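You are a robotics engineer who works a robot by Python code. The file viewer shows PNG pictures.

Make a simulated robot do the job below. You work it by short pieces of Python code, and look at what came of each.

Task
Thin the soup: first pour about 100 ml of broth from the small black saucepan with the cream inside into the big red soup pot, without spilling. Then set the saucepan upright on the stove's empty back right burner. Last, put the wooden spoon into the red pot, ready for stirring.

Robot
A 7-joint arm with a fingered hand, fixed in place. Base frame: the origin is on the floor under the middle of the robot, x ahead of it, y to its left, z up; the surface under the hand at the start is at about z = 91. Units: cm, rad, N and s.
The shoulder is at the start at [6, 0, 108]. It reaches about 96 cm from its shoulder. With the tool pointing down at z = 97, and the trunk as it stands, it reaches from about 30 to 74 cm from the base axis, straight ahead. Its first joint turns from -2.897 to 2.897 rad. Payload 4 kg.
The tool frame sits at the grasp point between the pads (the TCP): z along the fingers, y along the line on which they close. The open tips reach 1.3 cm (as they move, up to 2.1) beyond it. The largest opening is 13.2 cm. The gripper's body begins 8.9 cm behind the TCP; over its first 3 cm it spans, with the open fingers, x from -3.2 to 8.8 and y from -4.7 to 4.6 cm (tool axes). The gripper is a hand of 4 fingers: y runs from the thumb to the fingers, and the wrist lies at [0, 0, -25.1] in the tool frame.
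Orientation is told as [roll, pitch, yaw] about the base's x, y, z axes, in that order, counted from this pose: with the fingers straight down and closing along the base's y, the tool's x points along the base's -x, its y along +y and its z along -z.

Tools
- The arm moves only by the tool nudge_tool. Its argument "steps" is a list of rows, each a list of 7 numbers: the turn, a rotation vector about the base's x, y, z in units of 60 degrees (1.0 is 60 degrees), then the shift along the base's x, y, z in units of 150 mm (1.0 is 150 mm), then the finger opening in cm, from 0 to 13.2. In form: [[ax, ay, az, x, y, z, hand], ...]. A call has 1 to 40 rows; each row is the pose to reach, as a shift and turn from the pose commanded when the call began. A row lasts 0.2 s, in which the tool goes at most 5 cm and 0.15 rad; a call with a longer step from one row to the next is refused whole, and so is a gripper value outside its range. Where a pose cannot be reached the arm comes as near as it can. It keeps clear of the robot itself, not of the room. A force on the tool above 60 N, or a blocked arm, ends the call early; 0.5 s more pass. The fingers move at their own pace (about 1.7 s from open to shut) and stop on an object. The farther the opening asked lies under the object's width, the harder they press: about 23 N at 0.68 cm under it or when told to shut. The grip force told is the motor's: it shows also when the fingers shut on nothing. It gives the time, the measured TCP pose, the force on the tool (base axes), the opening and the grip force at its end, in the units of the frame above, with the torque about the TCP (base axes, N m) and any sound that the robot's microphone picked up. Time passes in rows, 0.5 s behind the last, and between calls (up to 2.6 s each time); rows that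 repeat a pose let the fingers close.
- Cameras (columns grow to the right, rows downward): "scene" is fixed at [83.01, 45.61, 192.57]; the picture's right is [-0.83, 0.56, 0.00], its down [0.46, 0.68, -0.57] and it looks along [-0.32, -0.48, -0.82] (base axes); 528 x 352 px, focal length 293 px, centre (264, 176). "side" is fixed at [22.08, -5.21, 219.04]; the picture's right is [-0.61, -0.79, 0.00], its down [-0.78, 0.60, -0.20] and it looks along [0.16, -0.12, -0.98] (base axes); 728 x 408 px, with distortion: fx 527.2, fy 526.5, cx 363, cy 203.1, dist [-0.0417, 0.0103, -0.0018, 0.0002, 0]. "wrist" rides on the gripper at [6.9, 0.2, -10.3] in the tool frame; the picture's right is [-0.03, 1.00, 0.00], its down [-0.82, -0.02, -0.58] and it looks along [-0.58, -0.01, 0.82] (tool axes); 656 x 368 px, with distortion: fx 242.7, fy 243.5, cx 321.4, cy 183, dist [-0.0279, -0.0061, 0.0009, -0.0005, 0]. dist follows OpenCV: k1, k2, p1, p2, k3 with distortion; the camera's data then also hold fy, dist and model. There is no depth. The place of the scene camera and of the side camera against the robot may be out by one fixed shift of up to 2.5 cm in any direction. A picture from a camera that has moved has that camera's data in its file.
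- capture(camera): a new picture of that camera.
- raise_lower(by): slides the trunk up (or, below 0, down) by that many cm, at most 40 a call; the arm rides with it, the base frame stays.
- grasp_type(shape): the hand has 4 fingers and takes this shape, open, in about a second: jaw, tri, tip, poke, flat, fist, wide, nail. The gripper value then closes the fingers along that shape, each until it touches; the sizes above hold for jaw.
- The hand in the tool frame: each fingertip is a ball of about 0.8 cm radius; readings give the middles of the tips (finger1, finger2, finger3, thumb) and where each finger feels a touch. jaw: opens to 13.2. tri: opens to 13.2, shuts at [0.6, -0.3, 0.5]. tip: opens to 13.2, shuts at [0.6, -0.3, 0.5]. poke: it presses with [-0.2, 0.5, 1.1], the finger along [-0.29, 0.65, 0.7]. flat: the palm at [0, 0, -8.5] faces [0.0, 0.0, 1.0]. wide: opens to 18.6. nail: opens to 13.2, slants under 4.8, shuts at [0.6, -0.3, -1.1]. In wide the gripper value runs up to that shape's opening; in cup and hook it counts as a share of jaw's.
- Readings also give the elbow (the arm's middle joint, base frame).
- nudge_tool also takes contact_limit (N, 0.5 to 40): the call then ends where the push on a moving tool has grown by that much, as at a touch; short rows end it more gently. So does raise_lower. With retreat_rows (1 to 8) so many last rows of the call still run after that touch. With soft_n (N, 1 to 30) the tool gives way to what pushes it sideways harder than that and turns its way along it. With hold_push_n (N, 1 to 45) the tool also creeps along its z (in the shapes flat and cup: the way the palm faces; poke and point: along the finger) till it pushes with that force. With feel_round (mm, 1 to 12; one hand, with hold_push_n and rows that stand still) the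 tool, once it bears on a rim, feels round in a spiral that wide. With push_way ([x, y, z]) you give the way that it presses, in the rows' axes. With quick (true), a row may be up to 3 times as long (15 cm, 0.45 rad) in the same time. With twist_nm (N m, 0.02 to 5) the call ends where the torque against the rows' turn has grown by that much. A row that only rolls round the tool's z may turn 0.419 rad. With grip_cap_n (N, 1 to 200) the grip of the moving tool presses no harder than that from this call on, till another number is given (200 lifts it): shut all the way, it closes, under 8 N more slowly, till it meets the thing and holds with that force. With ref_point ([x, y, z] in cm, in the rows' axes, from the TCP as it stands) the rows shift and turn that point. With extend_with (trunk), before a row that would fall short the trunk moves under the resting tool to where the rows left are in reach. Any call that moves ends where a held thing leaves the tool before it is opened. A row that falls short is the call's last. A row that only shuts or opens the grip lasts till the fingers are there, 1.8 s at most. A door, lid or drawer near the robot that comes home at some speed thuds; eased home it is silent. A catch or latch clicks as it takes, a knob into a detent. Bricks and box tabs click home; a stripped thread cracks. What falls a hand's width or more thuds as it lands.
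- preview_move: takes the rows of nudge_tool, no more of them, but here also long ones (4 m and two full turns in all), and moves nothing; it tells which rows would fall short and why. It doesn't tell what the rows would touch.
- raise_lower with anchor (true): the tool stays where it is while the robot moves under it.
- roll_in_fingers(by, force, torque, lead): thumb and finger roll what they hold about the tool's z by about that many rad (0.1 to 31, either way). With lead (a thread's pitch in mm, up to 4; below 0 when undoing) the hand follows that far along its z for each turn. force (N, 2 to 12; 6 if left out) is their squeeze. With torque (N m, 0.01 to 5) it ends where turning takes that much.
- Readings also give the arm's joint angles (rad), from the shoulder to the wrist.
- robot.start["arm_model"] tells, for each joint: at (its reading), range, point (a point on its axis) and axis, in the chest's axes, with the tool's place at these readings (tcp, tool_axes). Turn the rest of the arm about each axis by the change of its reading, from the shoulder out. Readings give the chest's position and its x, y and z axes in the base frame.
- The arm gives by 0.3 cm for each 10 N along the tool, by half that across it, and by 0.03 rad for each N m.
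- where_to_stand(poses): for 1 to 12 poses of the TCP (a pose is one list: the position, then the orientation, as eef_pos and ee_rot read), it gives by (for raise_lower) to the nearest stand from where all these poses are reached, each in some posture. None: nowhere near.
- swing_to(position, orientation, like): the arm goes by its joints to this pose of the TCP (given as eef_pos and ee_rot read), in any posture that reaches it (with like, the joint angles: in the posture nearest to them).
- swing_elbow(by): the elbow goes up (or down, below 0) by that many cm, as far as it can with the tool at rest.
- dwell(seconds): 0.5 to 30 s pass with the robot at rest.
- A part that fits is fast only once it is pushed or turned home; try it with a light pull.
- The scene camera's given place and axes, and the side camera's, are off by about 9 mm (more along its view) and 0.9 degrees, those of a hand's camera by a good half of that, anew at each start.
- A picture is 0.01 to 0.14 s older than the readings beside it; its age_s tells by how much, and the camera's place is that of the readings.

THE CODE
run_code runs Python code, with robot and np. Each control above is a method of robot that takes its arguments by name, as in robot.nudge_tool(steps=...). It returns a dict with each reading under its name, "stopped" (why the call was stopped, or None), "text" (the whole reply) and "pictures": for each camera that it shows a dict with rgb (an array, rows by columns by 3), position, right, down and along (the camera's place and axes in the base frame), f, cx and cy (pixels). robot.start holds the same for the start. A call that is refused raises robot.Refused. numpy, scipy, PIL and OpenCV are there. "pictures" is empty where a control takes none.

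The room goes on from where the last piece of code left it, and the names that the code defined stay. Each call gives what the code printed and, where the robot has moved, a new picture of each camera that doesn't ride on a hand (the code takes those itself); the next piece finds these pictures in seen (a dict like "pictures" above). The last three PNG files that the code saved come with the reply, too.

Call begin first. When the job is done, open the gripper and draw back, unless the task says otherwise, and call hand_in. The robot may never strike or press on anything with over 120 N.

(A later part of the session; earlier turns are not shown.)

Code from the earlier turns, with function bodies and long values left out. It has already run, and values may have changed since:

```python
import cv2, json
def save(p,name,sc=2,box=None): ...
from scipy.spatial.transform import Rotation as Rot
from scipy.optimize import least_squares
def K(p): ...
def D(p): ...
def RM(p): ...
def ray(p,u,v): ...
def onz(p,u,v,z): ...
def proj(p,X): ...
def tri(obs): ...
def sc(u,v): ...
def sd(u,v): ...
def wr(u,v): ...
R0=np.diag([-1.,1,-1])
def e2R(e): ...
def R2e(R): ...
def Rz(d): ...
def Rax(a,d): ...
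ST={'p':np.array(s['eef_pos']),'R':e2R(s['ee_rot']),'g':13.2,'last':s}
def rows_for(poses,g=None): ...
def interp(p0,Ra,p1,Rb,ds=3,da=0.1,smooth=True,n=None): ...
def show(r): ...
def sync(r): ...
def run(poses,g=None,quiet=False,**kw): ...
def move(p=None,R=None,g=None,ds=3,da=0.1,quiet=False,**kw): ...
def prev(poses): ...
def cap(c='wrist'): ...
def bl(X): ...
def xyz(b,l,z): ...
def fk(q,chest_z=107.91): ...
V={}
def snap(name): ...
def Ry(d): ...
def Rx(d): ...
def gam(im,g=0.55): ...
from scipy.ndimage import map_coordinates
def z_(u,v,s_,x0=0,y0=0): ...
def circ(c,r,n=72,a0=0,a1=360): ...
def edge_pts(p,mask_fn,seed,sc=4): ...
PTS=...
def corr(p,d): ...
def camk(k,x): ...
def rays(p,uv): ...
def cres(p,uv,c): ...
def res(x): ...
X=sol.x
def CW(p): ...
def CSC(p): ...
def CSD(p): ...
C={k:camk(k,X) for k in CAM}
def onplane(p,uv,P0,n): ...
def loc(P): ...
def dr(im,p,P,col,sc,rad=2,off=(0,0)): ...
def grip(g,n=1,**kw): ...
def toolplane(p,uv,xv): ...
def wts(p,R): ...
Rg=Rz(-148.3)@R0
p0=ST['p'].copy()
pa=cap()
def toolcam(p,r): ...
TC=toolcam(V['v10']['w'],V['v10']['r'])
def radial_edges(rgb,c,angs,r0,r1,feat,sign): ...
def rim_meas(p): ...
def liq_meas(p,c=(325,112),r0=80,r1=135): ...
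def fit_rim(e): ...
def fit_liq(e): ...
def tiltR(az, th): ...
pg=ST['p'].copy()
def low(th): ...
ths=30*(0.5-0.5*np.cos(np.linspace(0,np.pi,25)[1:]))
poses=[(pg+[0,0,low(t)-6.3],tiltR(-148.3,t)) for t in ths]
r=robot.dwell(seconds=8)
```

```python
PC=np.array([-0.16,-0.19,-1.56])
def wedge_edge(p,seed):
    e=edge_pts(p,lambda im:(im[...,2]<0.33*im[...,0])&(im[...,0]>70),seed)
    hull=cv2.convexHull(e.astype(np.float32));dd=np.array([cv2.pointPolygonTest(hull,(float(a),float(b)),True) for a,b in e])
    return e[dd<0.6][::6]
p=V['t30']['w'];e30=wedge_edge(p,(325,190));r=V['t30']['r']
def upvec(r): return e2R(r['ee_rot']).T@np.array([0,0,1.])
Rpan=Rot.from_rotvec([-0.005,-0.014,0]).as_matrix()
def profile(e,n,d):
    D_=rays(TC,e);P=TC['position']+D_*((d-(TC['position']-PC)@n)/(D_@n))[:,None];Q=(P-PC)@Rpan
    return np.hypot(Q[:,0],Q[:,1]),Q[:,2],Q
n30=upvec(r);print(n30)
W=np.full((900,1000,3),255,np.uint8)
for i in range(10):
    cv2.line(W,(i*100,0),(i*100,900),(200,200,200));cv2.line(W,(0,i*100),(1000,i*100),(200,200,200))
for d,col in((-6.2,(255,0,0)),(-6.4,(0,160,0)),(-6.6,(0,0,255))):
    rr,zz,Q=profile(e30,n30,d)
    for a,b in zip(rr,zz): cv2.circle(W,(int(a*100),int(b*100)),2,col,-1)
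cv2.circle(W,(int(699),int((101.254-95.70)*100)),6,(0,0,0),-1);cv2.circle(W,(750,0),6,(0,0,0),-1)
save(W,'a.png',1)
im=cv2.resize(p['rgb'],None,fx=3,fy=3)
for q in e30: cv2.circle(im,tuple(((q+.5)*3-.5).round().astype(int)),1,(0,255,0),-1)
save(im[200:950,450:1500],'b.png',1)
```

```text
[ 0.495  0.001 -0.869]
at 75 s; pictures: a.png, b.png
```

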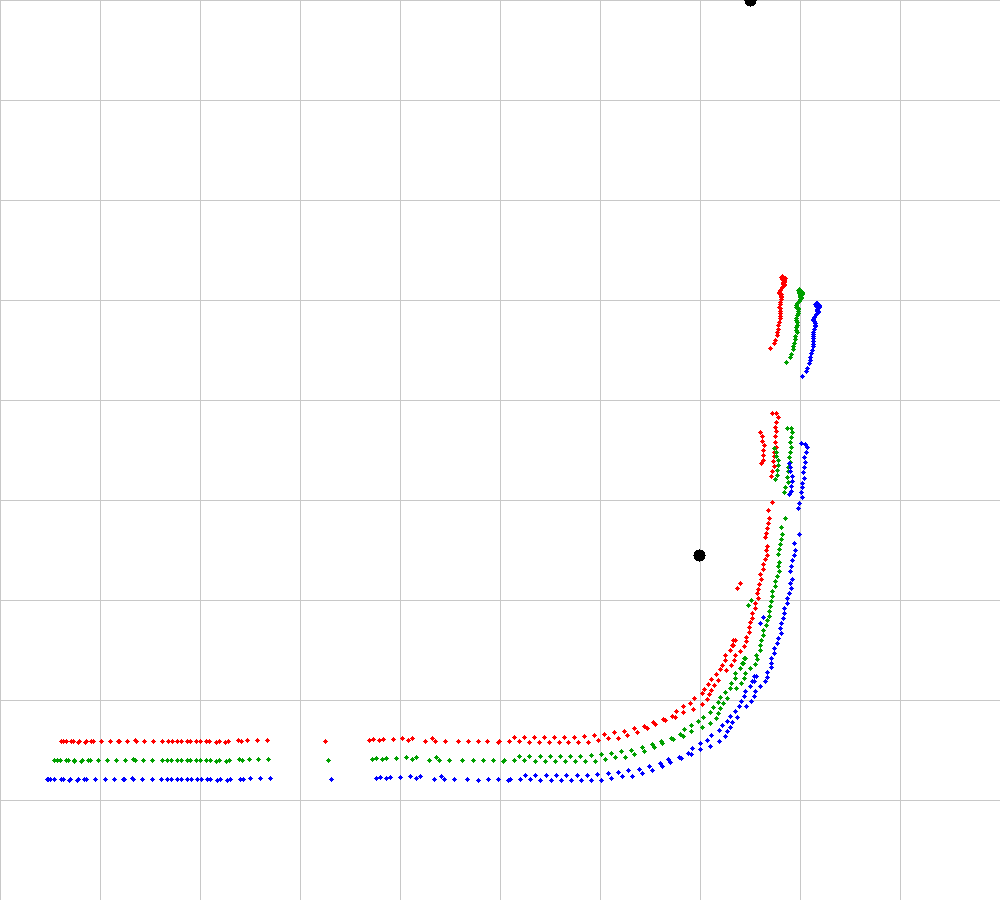

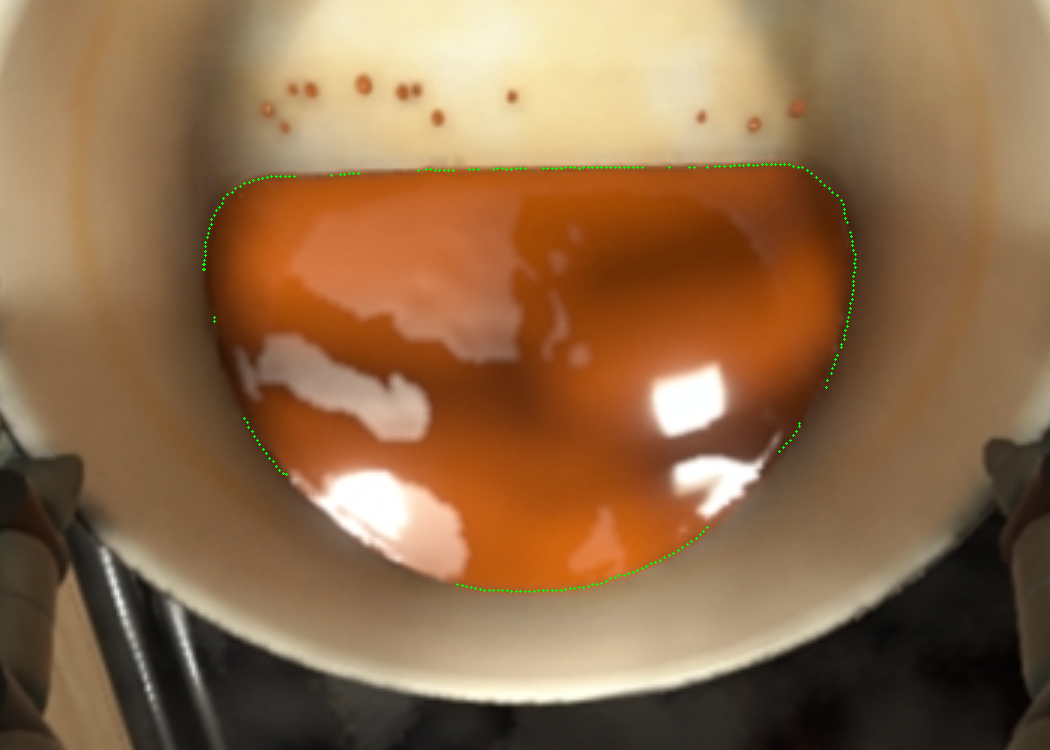

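```python
def mkprof(d):
    rr,zz,Q=profile(e30,n30,d);H=np.median(zz[rr<4.5]);m=zz<H-0.04
    o=np.argsort(zz[m]);z_s,r_s=zz[m][o],rr[m][o]
    zs=np.r_[0,np.linspace(z_s[0],H-1.2,5),H-np.array([0.9,0.65,0.45,0.3,0.18,0.08]),H]
    rs=np.r_[7.45,[np.median(r_s[np.argsort(abs(z_s-z))[:9]]) for z in zs[1:-1]],0];rs[-1]=rs[-2]-0.6
    return zs,rs
def vol(prof,th,d):
    zs,rs=prof;z=(np.arange(400)+.5)/400*zs[-1];r=np.interp(z,zs,rs);t=np.radians(th)
    if abs(t)<1e-4: return (np.pi*r**2*(z>-d)).sum()*zs[-1]/400
    x0=(d+z*np.cos(t))/np.sin(t);a=np.clip(x0/r,-1,1)
    return (r**2*(np.arcsin(a)+a*np.sqrt(1-a*a)+np.pi/2)).sum()*zs[-1]/400
def cap_at(prof,th): return vol(prof,th,-7.45*np.sin(np.radians(th)))
el=liq_meas(V['v10']['w'])
for d in(-5.3,-5.45,-5.6,-5.75):
    pr=mkprof(d);V0=vol(pr,30.5,d)
    def f(x):
        D_=rays(TC,el);P=TC['position']+D_*((x[0]+PC[2]-TC['position'][2])/D_[:,2])[:,None]
        return np.linalg.norm(P[:,:2]-PC[:2]-x[1:3],axis=1)-np.interp(x[0],*pr)
    so=least_squares(f,[5.3,0.04,0.02],loss='cauchy',f_scale=0.02)
    tt=np.arange(30,88,0.1);cc=np.array([cap_at(pr,t) for t in tt])
    print(d,'H',pr[0][-1].round(2),'rwall',np.interp([2.5,4,5.5],*pr).round(2),'V0',round(V0),'level',so.x,'Vup',round(vol(pr,0,-so.x[0])),'onset',tt[np.argmin(abs(cc-V0))].round(1),'for100',tt[np.argmin(abs(cc-V0+100))].round(1))
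print([(t,round(cap_at(mkprof(-5.5),t))) for t in range(40,85,4)])
```

```text
-5.3 H 6.56 rwall [7.05 7.04 6.98] V0 161 level [ 5.454 -0.001  0.022] Vup 151 onset 45.2 for100 60.7
-5.45 H 6.7 rwall [7.17 7.13 7.12] V0 164 level [ 5.596 -0.068  0.023] Vup 154 onset 46.7 for100 62.0
-5.6 H 6.84 rwall [7.3  7.22 7.22] V0 167 level [ 5.742 -0.136  0.023] Vup 155 onset 48.2 for100 63.3
-5.75 H 6.98 rwall [7.43 7.43 7.32] V0 172 level [ 6.096 -0.137  0.155] Vup 126 onset 49.7 for100 64.5
[(40, 240), (44, 195), (48, 158), (52, 126), (56, 100), (60, 77), (64, 58), (68, 41), (72, 27), (76, 16), (80, 7), (84, 1)]
at 75 s; pictures: none, as the robot has not moved
```

```python
POT=X[22:25].copy()
LIP=PC+np.array([-7.5,0,0])
AZ=-148.3;u=np.array([np.cos(np.radians(AZ)),np.sin(np.radians(AZ)),0])
def pourpose(th,lipz):
    R=tiltR(AZ,th);L=np.r_[POT[:2],lipz]+0.5*u
    return (L-R@LIP,R)
over=pourpose(0,115.5);print(over[0])
prev([(np.array([71,8,104.5]),Rg),(np.array([64,4,114]),Rg),over,pourpose(30,113),pourpose(45,108.5),pourpose(65,108.5)])
move([71,8,104.5],Rg,da=0.04)
move([64,4,114],Rg,ds=1.2)
move(*over,ds=1.6)
r=robot.dwell(seconds=15);print(r['text']);ST['last']=r;snap('o0')
print(fit_rim(rim_meas(V['o0']['w'])))
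save(gam(V['o0']['w']['rgb'],0.7),'a.png',2)
```

```text
[ 45.551 -17.961 113.94 ]
every row is in reach
fingertips at the last pose, as now bent (base frame): [[47.7, -25.9, 116.5], [46.5, -26.8, 113.2], [37.9, -13.1, 113.2], [39.2, -12.2, 116.4]]
{'stopped': None, 'clock': 79.6, 'eef_pos': [70.84, 8.04, 104.49], 'ee_rot': [0.001, -0.001, -2.588], 'wrist_force': [0.3, 0.1, -7.0], 'ft_torque': [-0.06, 0.06, -0.03], 'gripper_width': 15.24, 'grasp_force': 22.7, 'joint angles': [0.047, 0.983, 0.457, 0.815, -0.384, 1.408, 1.302], 'elbow': [38.58, 0.2, 131.68]}
{'stopped': None, 'clock': 83.1, 'eef_pos': [63.78, 4.1, 113.89], 'ee_rot': [0.001, 0.001, -2.588], 'wrist_force': [0.4, -0.5, -6.8], 'ft_torque': [-0.06, 0.09, -0.02], 'gripper_width': 15.24, 'grasp_force': 23.0, 'joint angles': [0.215, 0.675, 0.534, 1.133, -0.33, 1.414, 1.29], 'elbow': [31.45, -3.68, 140.49]}
{'stopped': None, 'clock': 88.8, 'eef_pos': [45.22, -18.0, 114.12], 'ee_rot': [0.001, 0.001, -2.588], 'wrist_force': [-0.5, 0.1, -6.8], 'ft_torque': [-0.05, 0.13, 0.03], 'gripper_width': 15.24, 'grasp_force': 22.7, 'joint angles': [0.836, 0.236, 0.483, 1.778, -0.12, 1.155, 0.703], 'elbow': [15.16, -7.64, 149.32]}
clock: 103.8
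eef_pos: [45.23, -17.99, 114.12]
ee_rot: [0.001, -0.001, -2.588]
wrist_force: [0.0, -0.1, -6.4]
mean force: [0.0, -0.02, -6.35]
ft_torque: [-0.06, 0.07, 0.0]
gripper_width: 15.22
grasp_force: 23.1
shape: wide
fingertips: [[1.75, 7.98, -0.03], [-1.86, 8.08, -0.04], [-1.78, -8.08, -0.14], [1.91, -8.11, -0.03]]
touch: [[1.82, 7.47, -1.13], [-1.71, 7.48, -1.1], [-1.81, -7.65, -1.12], [1.81, -7.5, -1.11]]
joint angles: [0.836, 0.236, 0.483, 1.778, -0.12, 1.155, 0.703]
elbow: [15.16, -7.64, 149.32]
trunk travel left (down, up): [-58.5, 0.5]
chest position: [0.09, -0.01, 113.97]
chest axes: [[1.0, 0.0001, -0.0005], [-0.0001, 1.0, 0.0001], [0.0005, -0.0001, 1.0]]
(array([ 0.282, -0.534, -1.423, -0.092, -0.117]), np.float64(0.24398311352894653))
at 104 s; pictures: scene, side, a.png
```

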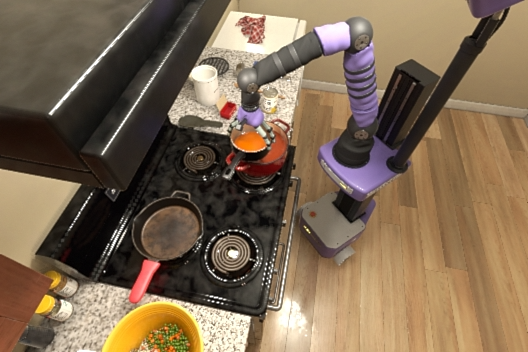

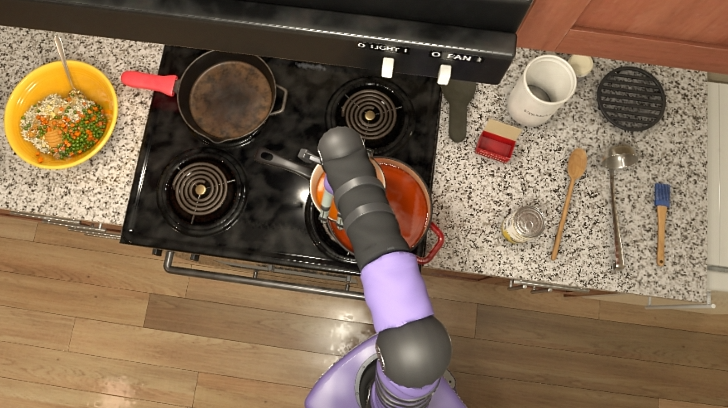

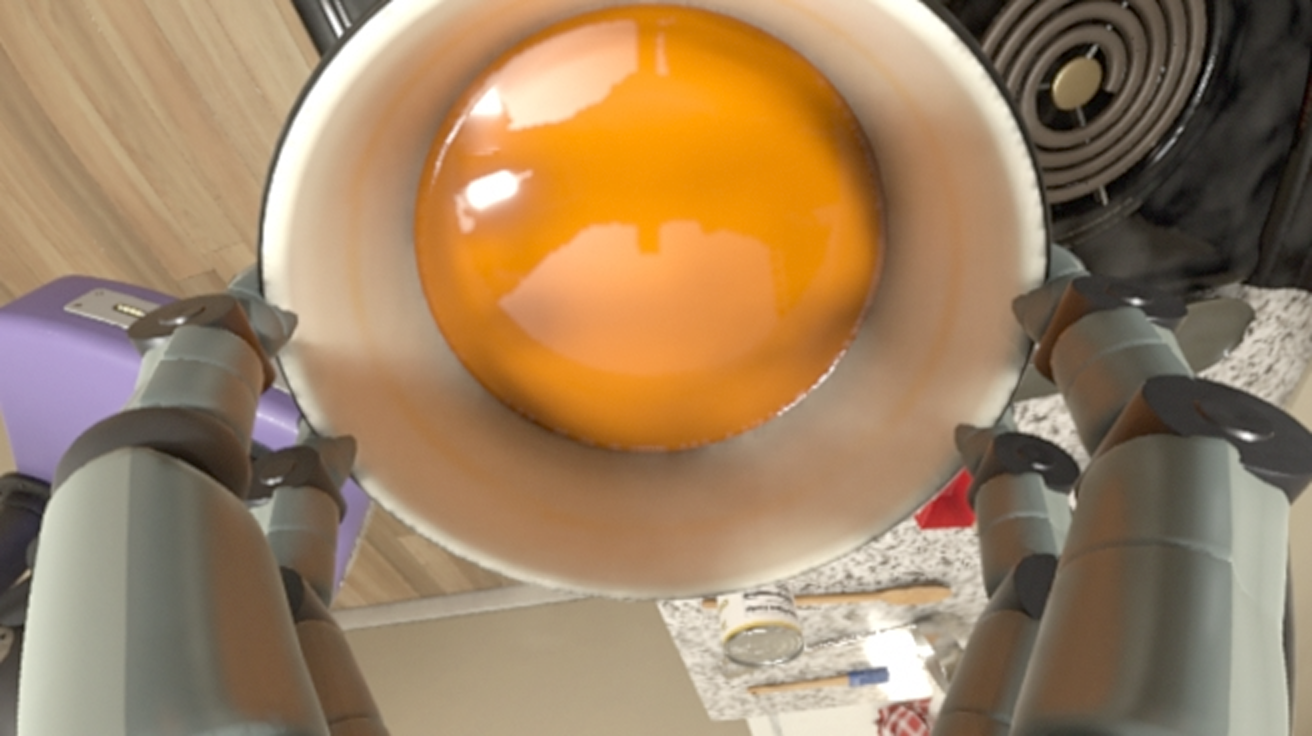

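```python
def lipz(th): return float(np.interp(th,[0,20,40,46],[115.5,114,109.5,108.5]))
TH=0
def tilt_to(th,rate=8,**kw):
    global TH
    n=max(2,int(np.ceil(abs(th-TH)/rate/0.2)));ts=TH+(th-TH)*(0.5-0.5*np.cos(np.linspace(0,np.pi,n+1)[1:]))
    r=run([pourpose(t,lipz(t)) for t in ts],quiet=True,**kw);TH=th;return r
def weigh(sec=10):
    r=robot.dwell(seconds=sec);ST['last']=r
    Rm=e2R(r['ee_rot'])
    print('t',r['clock'],'tilt',np.degrees(r['ee_rot'][1]).round(2),'F',r['mean force'],'lip',np.array(r['eef_pos'])+Rm@LIP,'w',r['gripper_width'],'touch z',[t[2] for t in r['touch']],r.get('sound'));return r
tilt_to(38,rate=6);r=weigh(15);show(r);snap('p38')
save(gam(V['p38']['w']['rgb'],0.7),'a.png',2);save(V['p38']['sc'],'b.png',7,(200,70,330,200));save(V['p38']['sd'],'c.png',5,(260,110,470,290))
```

```text
t 125.8 tilt 37.7 F [0.09, 0.09, -6.32] lip [ 38.805 -21.751 110.17 ] w 15.28 touch z [-0.94, -1.06, -1.17, -0.97] None
{'stopped': None, 'clock': 125.8, 'eef_pos': [44.87, -18.22, 113.62], 'ee_rot': [-0.003, 0.658, -2.588], 'wrist_force': [-0.7, -1.0, -5.7], 'ft_torque': [-0.1, 0.14, 0.0], 'gripper_width': 15.28, 'grasp_force': 23.0, 'joint angles': [1.21, 0.131, 0.445, 2.093, 0.766, 0.913, -0.236], 'elbow': [10.67, -7.15, 149.95]}
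at 126 s; pictures: scene, side, a.png, b.png, c.png
```

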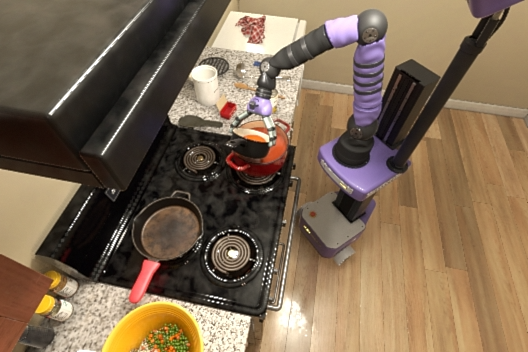

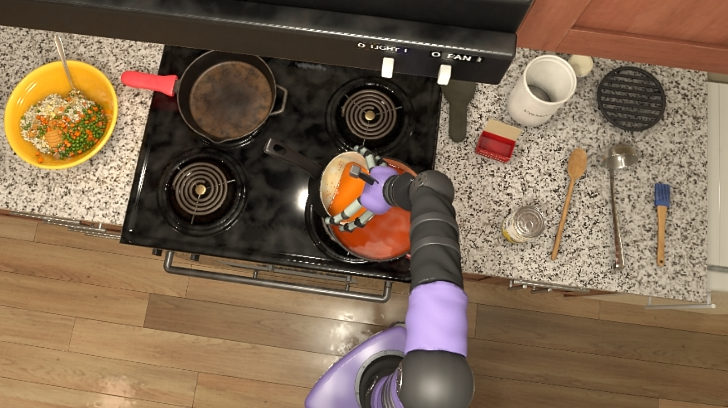

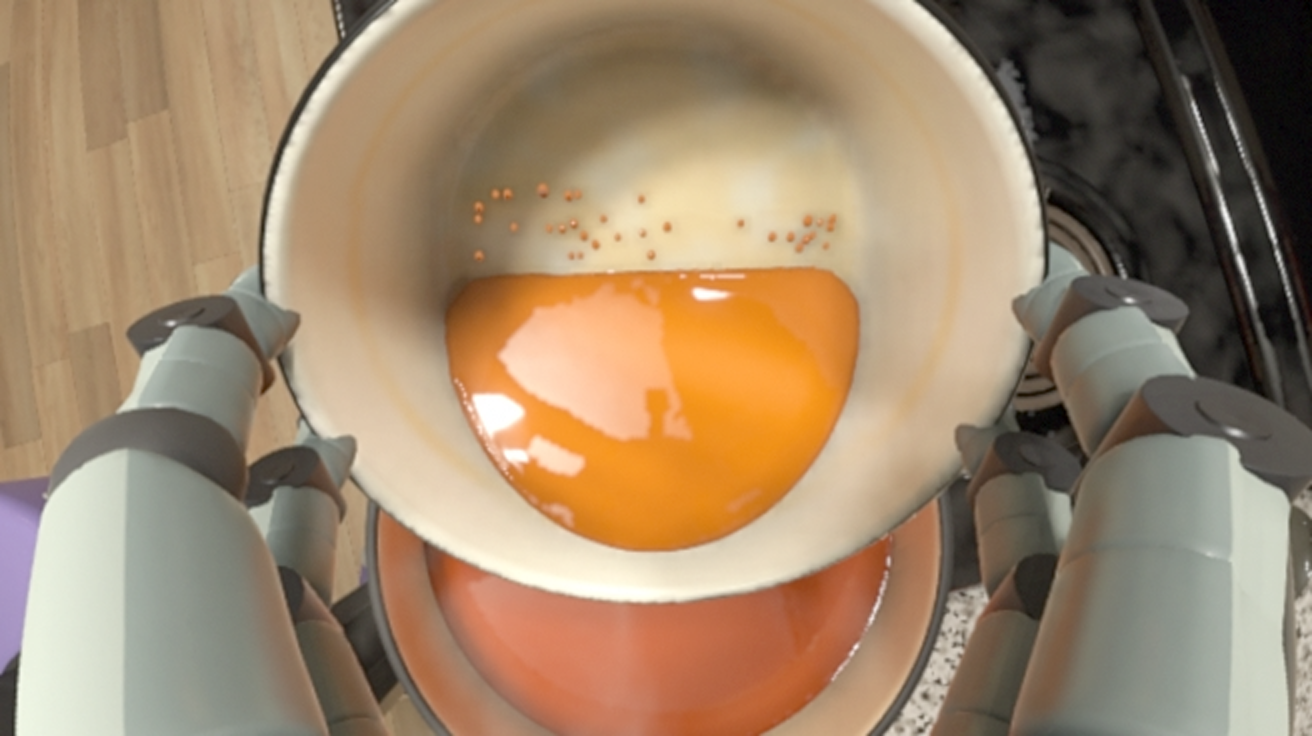

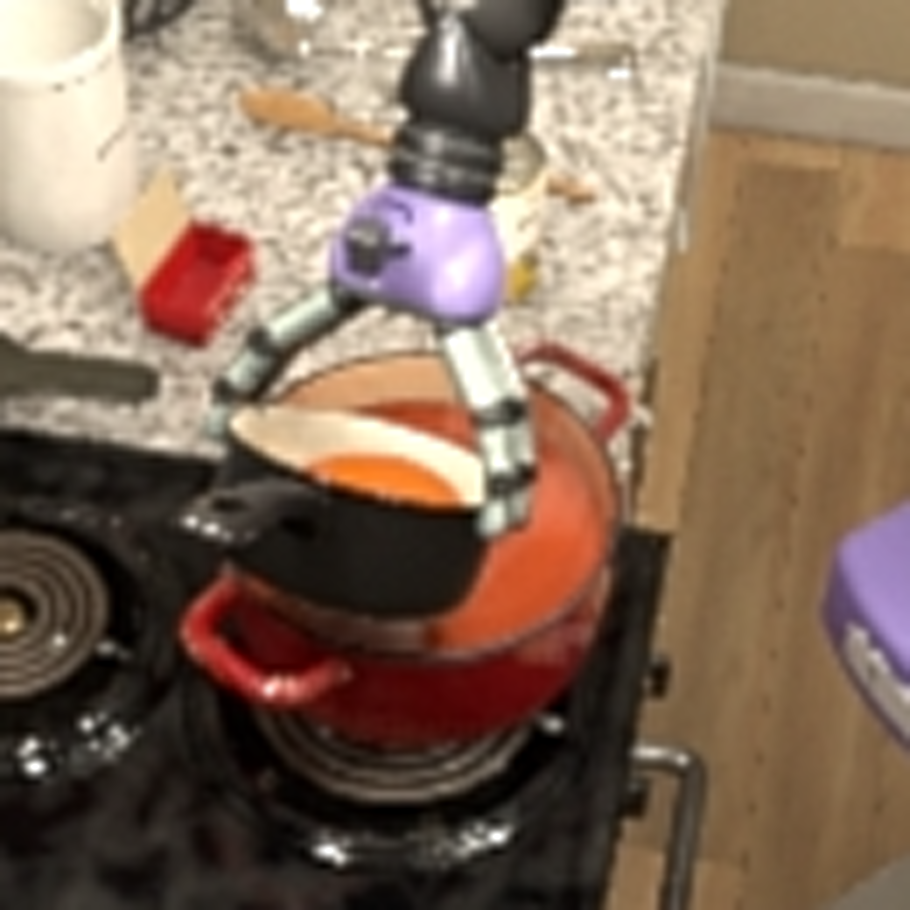

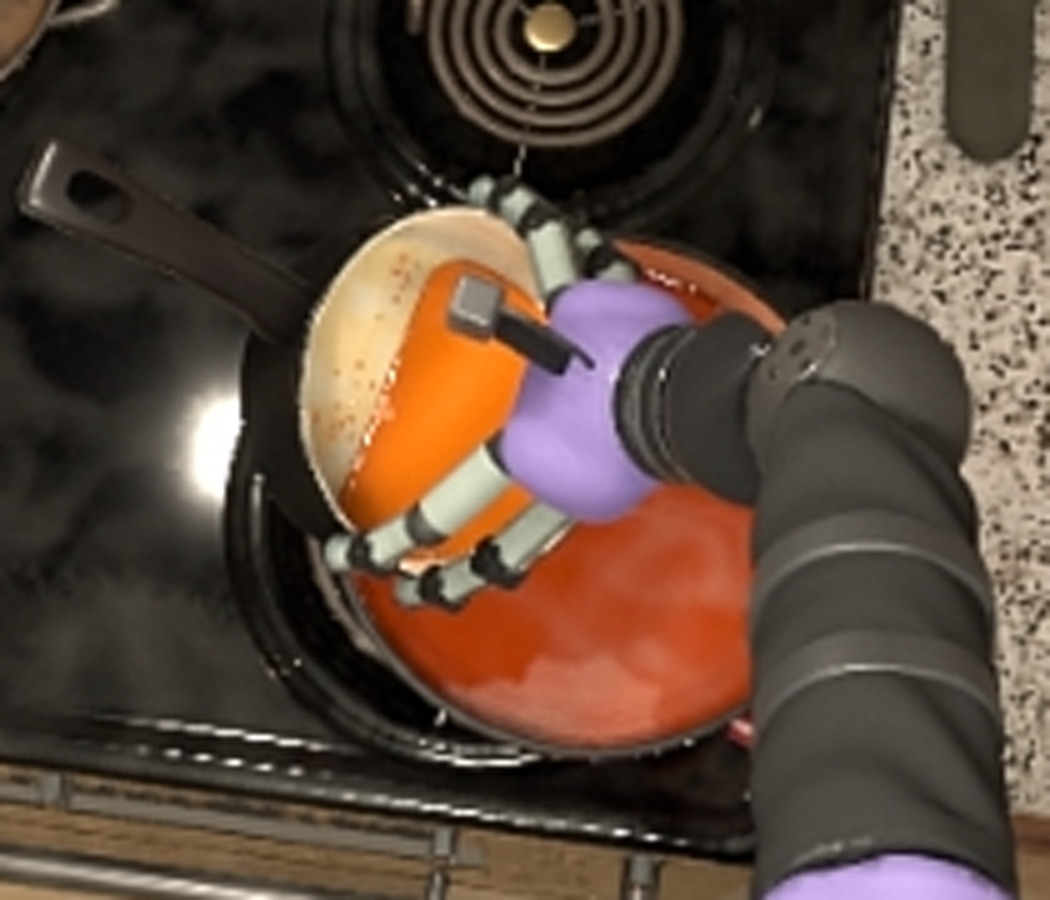

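```python
tilt_to(45,rate=5);r=weigh(2);p45=cap()
tilt_to(55,rate=5);pA=cap();scA=cap('scene');r=weigh(4);r=weigh(10);snap('p55')
save(np.vstack([gam(p45['rgb'],0.7),gam(pA['rgb'],0.7)]),'a.png',1.6);save(gam(V['p55']['w']['rgb'],0.7),'b.png',2);save(scA,'c.png',7,(200,70,330,200))
```

```text
t 129.8 tilt 44.69 F [0.15, 0.01, -6.49] lip [ 38.728 -21.901 108.771] w 15.27 touch z [-1.16, -1.24, -1.08, -0.94] None
t 136.8 tilt 55.0 F [-0.06, 0.11, -5.85] lip [ 38.83  -21.733 108.64 ] w 15.27 touch z [-1.1, -1.15, -1.12, -0.9] None
t 147.0 tilt 55.0 F [-0.04, 0.13, -5.72] lip [ 38.83  -21.733 108.64 ] w 15.27 touch z [-1.07, -1.18, -1.1, -0.97] None
at 147 s; pictures: scene, side, a.png, b.png, c.png
```

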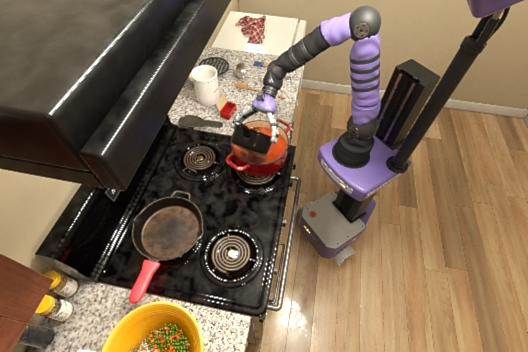

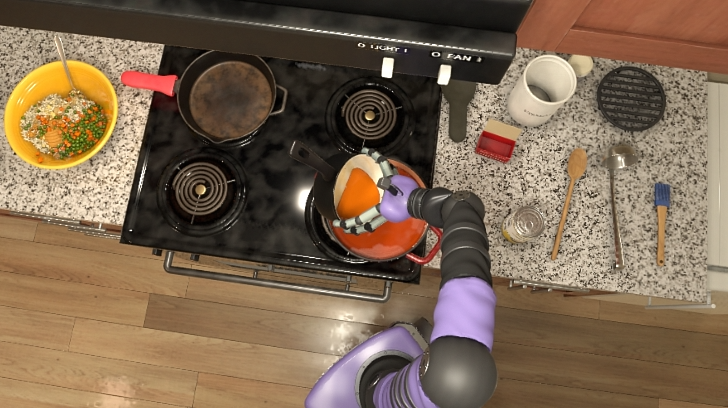

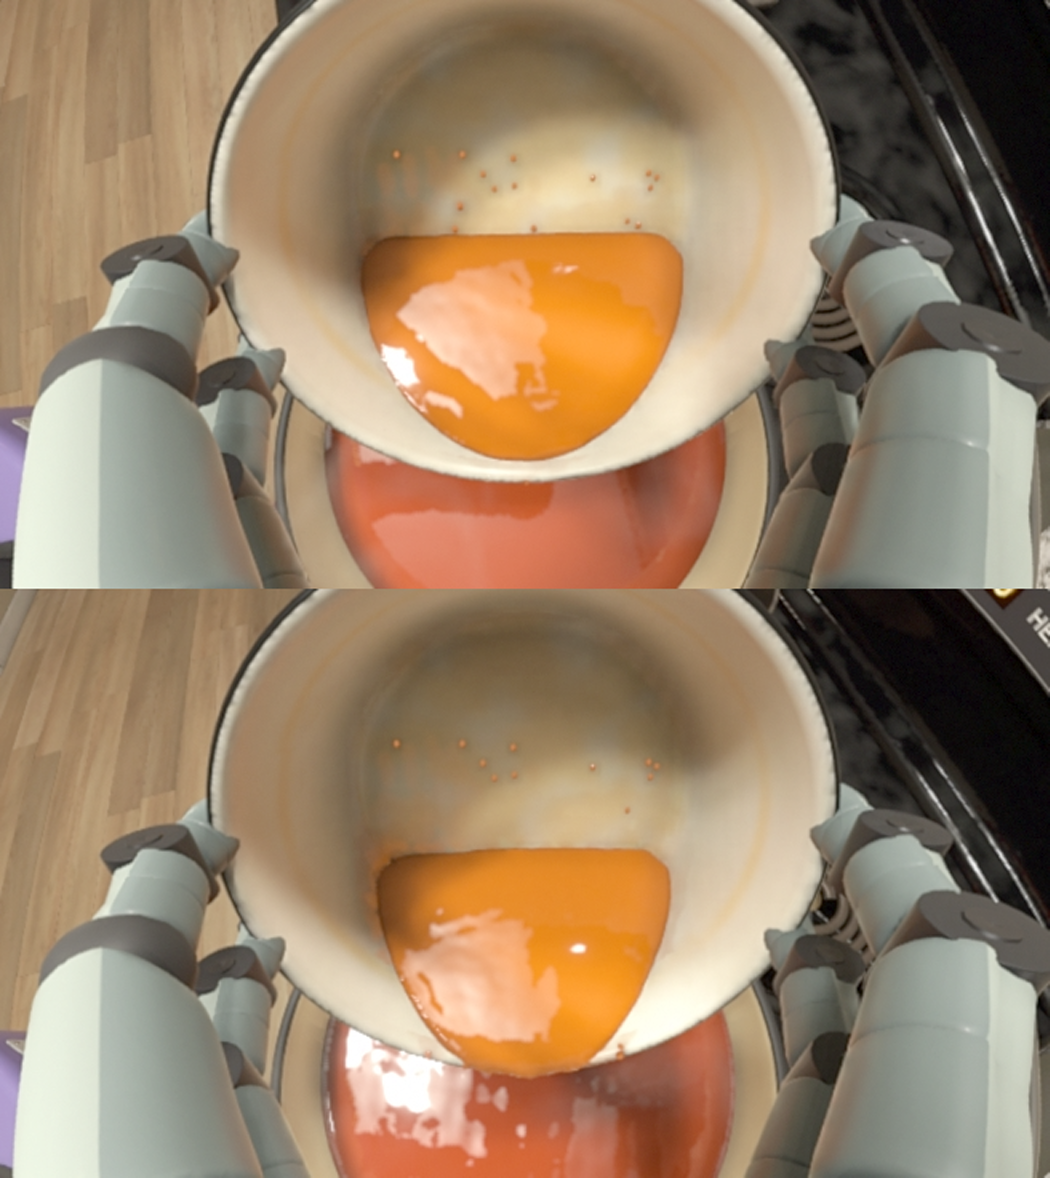

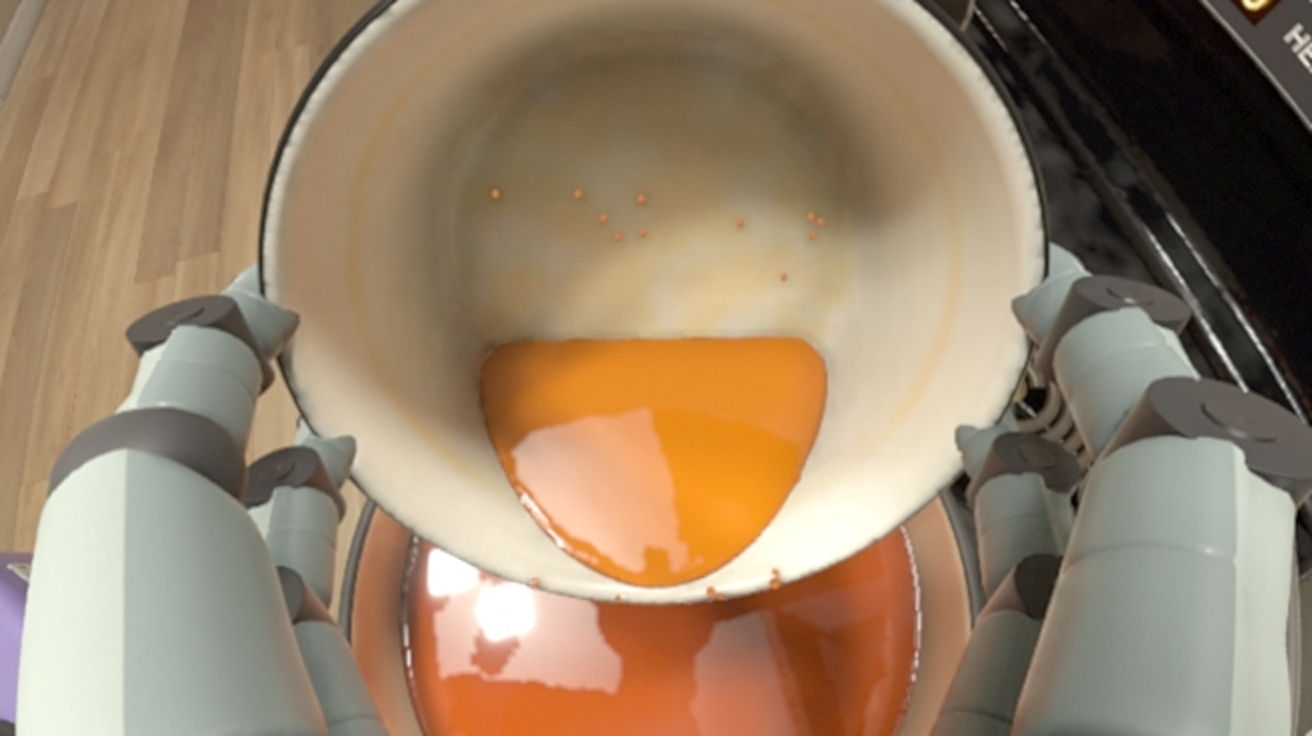

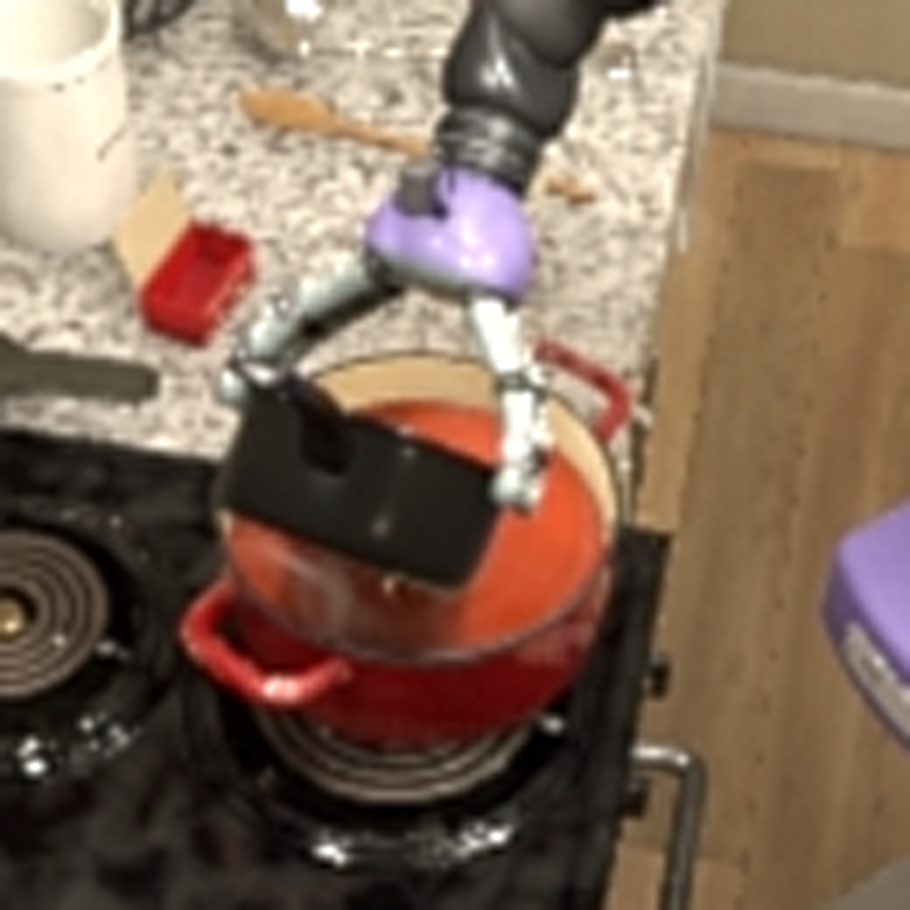

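```python
r=weigh(8)
tilt_to(62,rate=4);pA=cap();r=weigh(4);r=weigh(20);snap('p62')
save(np.vstack([gam(pA['rgb'],0.7),gam(V['p62']['w']['rgb'],0.7)]),'a.png',1.6)
```

```text
t 155.0 tilt 55.0 F [-0.07, 0.0, -5.8] lip [ 38.83  -21.733 108.64 ] w 15.28 touch z [-1.08, -1.19, -1.13, -1.03] None
t 161.5 tilt 61.82 F [0.13, 0.0, -5.43] lip [ 38.711 -21.72  108.705] w 15.28 touch z [-1.09, -1.22, -1.16, -1.04] None
t 181.7 tilt 61.82 F [-0.05, -0.07, -5.28] lip [ 38.711 -21.72  108.705] w 15.27 touch z [-1.05, -1.18, -1.21, -0.99] None
at 182 s; pictures: scene, side, a.png
```

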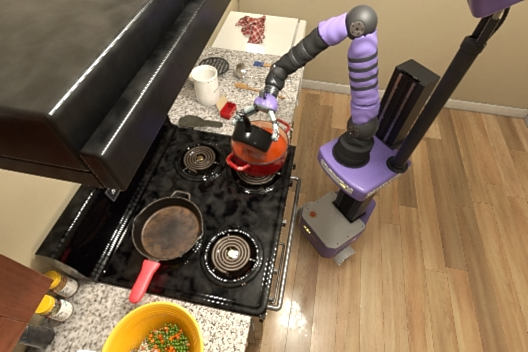

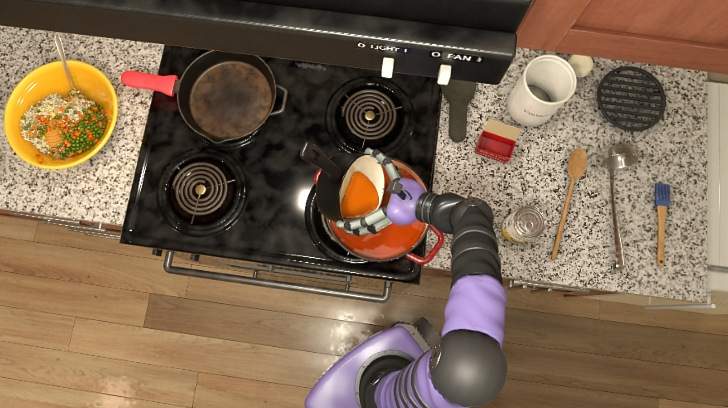

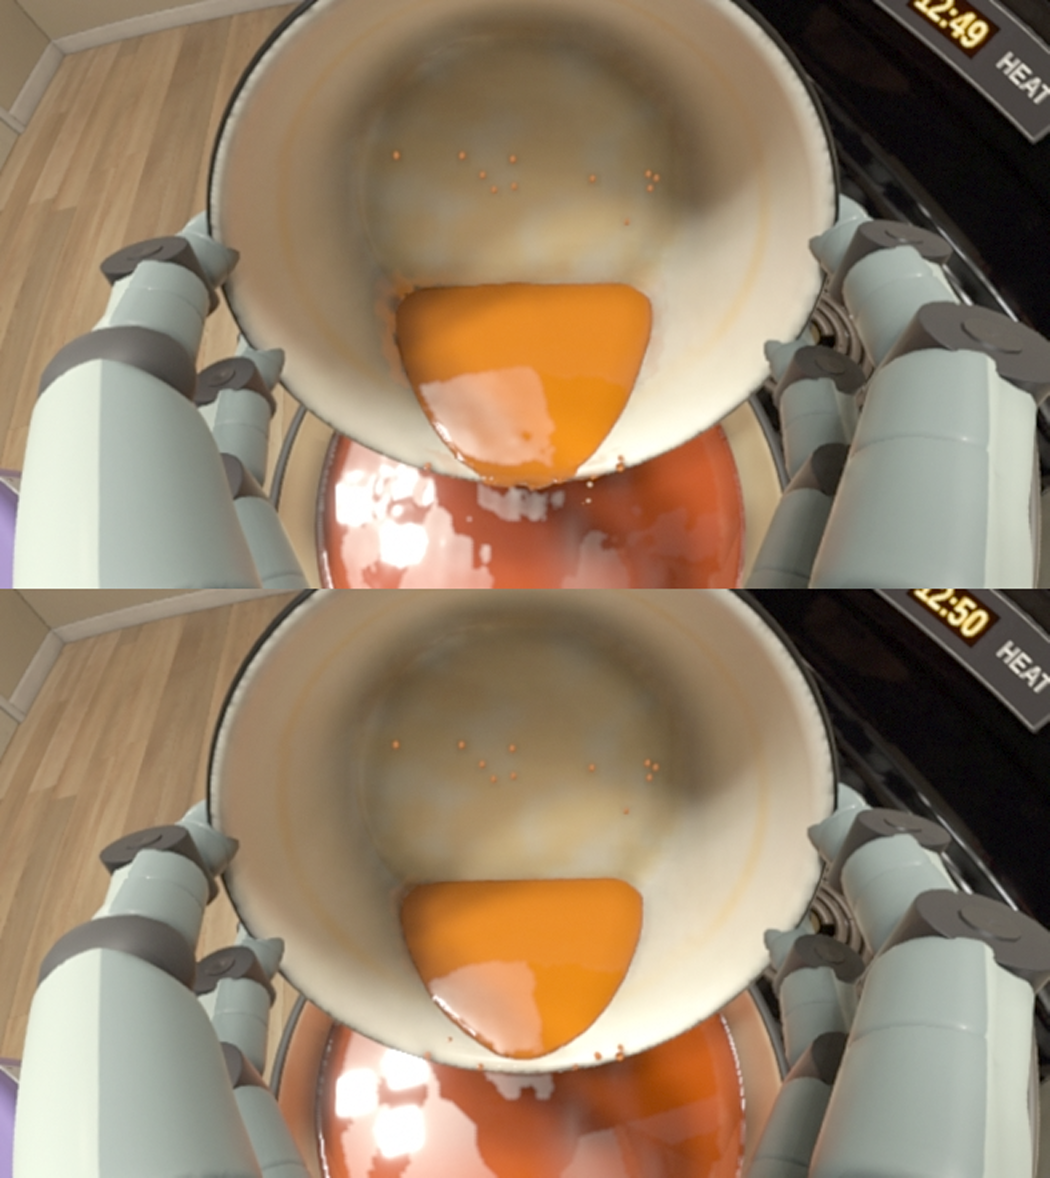

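```python
tilt_to(30,rate=9);r=weigh(5);snap('q30')
tilt_to(0,rate=9);r=weigh(25);snap('q0')
pr=mkprof(-5.45)
def wedge_vol(name,seed):
    e=wedge_edge(V[name]['w'],seed);n=upvec(V[name]['r'])
    ds=np.arange(-8,-3,0.01);best=[]
    for d in ds:
        rr,zz,Q=profile(e,n,d);best.append(np.median(np.minimum(abs(rr-np.interp(zz,*pr))+10*np.maximum(zz-pr[0][-1],0),abs(zz-pr[0][-1]))))
    d=ds[np.argmin(best)];th=np.degrees(np.arccos(-(n@Rpan)[2]));return round(d,2),round(th,1),round(vol(pr,th,d),1),round(min(best),3)
for nm,sd_ in(('t30',(325,190)),('p38',(360,200)),('p55',(370,200)),('p62',(360,210)),('q30',(360,200))):
    try: print(nm,wedge_vol(nm,sd_))
    except Exception as ex: print(nm,ex)
save(np.vstack([gam(V['q30']['w']['rgb'],0.7),gam(V['q0']['w']['rgb'],0.7)]),'a.png',1.6)
```

```text
t 190.4 tilt 29.85 F [-0.01, -0.01, -5.24] lip [ 38.815 -21.814 111.7  ] w 15.26 touch z [-1.07, -1.05, -1.19, -1.05] None
t 218.9 tilt 0.0 F [-0.01, 0.02, -5.32] lip [ 38.806 -21.721 115.63 ] w 15.24 touch z [-1.0, -1.09, -1.04, -0.95] None
t30 (np.float64(-5.44), np.float64(28.9), np.float64(164.9), np.float64(0.012))
p38 (np.float64(-5.49), np.float64(36.9), np.float64(159.6), np.float64(0.045))
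p55 (np.float64(-6.14), np.float64(54.2), np.float64(99.7), np.float64(0.053))
p62 (np.float64(-6.44), np.float64(61.0), np.float64(73.4), np.float64(0.065))
q30 (np.float64(-6.35), np.float64(29.1), np.float64(84.4), np.float64(0.065))
at 219 s; pictures: scene, side, a.png
```

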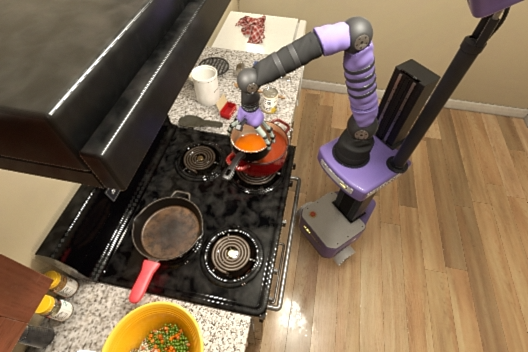

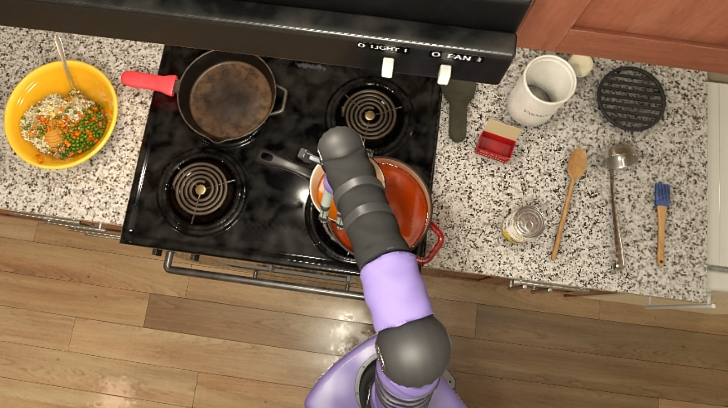

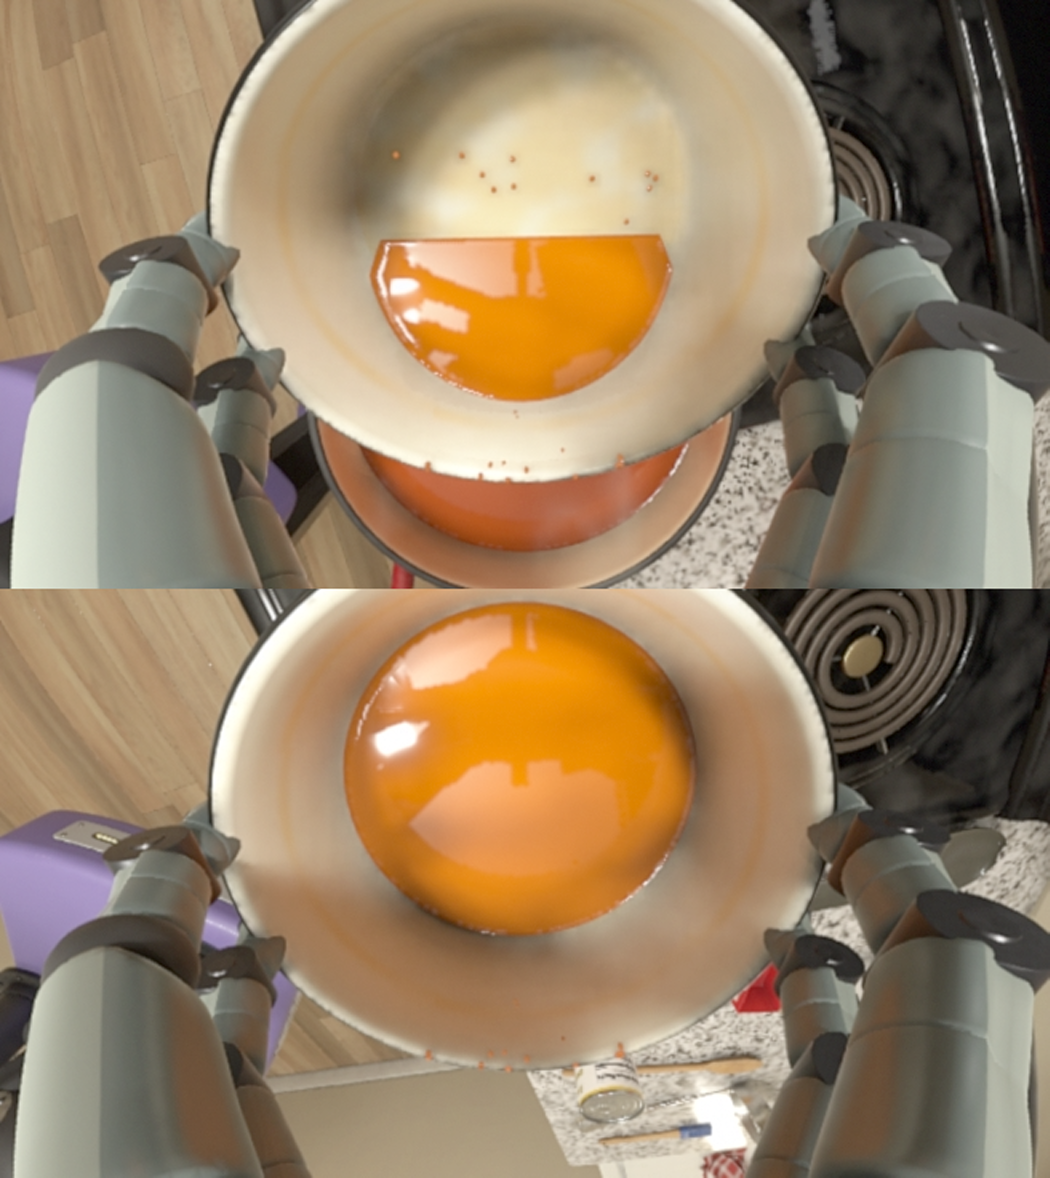

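```python
B=tri([(CW(V['o0']['w']),*z_(1077,83,2)),(C['w0'],*PTS['burner']['w0']),(C['v1'],*PTS['burner']['v1']),(C['sd'],*PTS['burner']['sd']),(C['sc'],*PTS['burner']['sc'])]);print(B)
Rp=tiltR(-107,0);tp=np.r_[B[0][:2],0]-Rp@np.r_[PC[:2],0];print(tp)
A1=(np.array([58.5,-33.5,113]),Rp);A2=(np.r_[tp[:2],103.],Rp)
prev([A1,A2,(np.r_[tp[:2],99.],Rp)])
move(*A1,ds=1.6,da=0.07)
move(*A2,ds=1.2)
snap('b1')
save(gam(V['b1']['w']['rgb'],0.7),'a.png',2);save(V['b1']['sc'],'b.png',7,(150,70,300,210));save(V['b1']['sd'],'c.png',5,(250,40,470,220))
```

```text
(array([ 61.22, -35.99,  93.62]), [0.36, 0.03, 0.11, 0.21, 0.15])
[ 61.448 -35.893   0.   ]
every row is in reach
fingertips at the last pose, as now bent (base frame): [[69.5, -36.5, 99.0], [68.5, -39.9, 99.0], [53.0, -35.2, 99.1], [54.1, -31.8, 99.0]]
{'stopped': None, 'clock': 223.1, 'eef_pos': [58.31, -33.56, 113.04], 'ee_rot': [0.004, -0.005, -1.868], 'wrist_force': [0.1, -0.5, -4.4], 'ft_torque': [-0.15, 0.05, 0.01], 'gripper_width': 15.27, 'grasp_force': 23.2, 'joint angles': [0.794, 0.826, 0.539, 0.883, -0.393, 1.508, -0.087], 'elbow': [27.62, -19.39, 136.91]}
{'stopped': None, 'clock': 226.3, 'eef_pos': [61.35, -35.75, 103.09], 'ee_rot': [-0.002, 0.003, -1.868], 'wrist_force': [-0.5, -1.0, -4.8], 'ft_torque': [-0.13, 0.01, 0.01], 'gripper_width': 15.21, 'grasp_force': 22.5, 'joint angles': [0.754, 1.016, 0.489, 0.803, -0.415, 1.396, -0.106], 'elbow': [31.51, -21.23, 130.4]}
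at 226 s; pictures: scene, side, a.png, b.png, c.png
```

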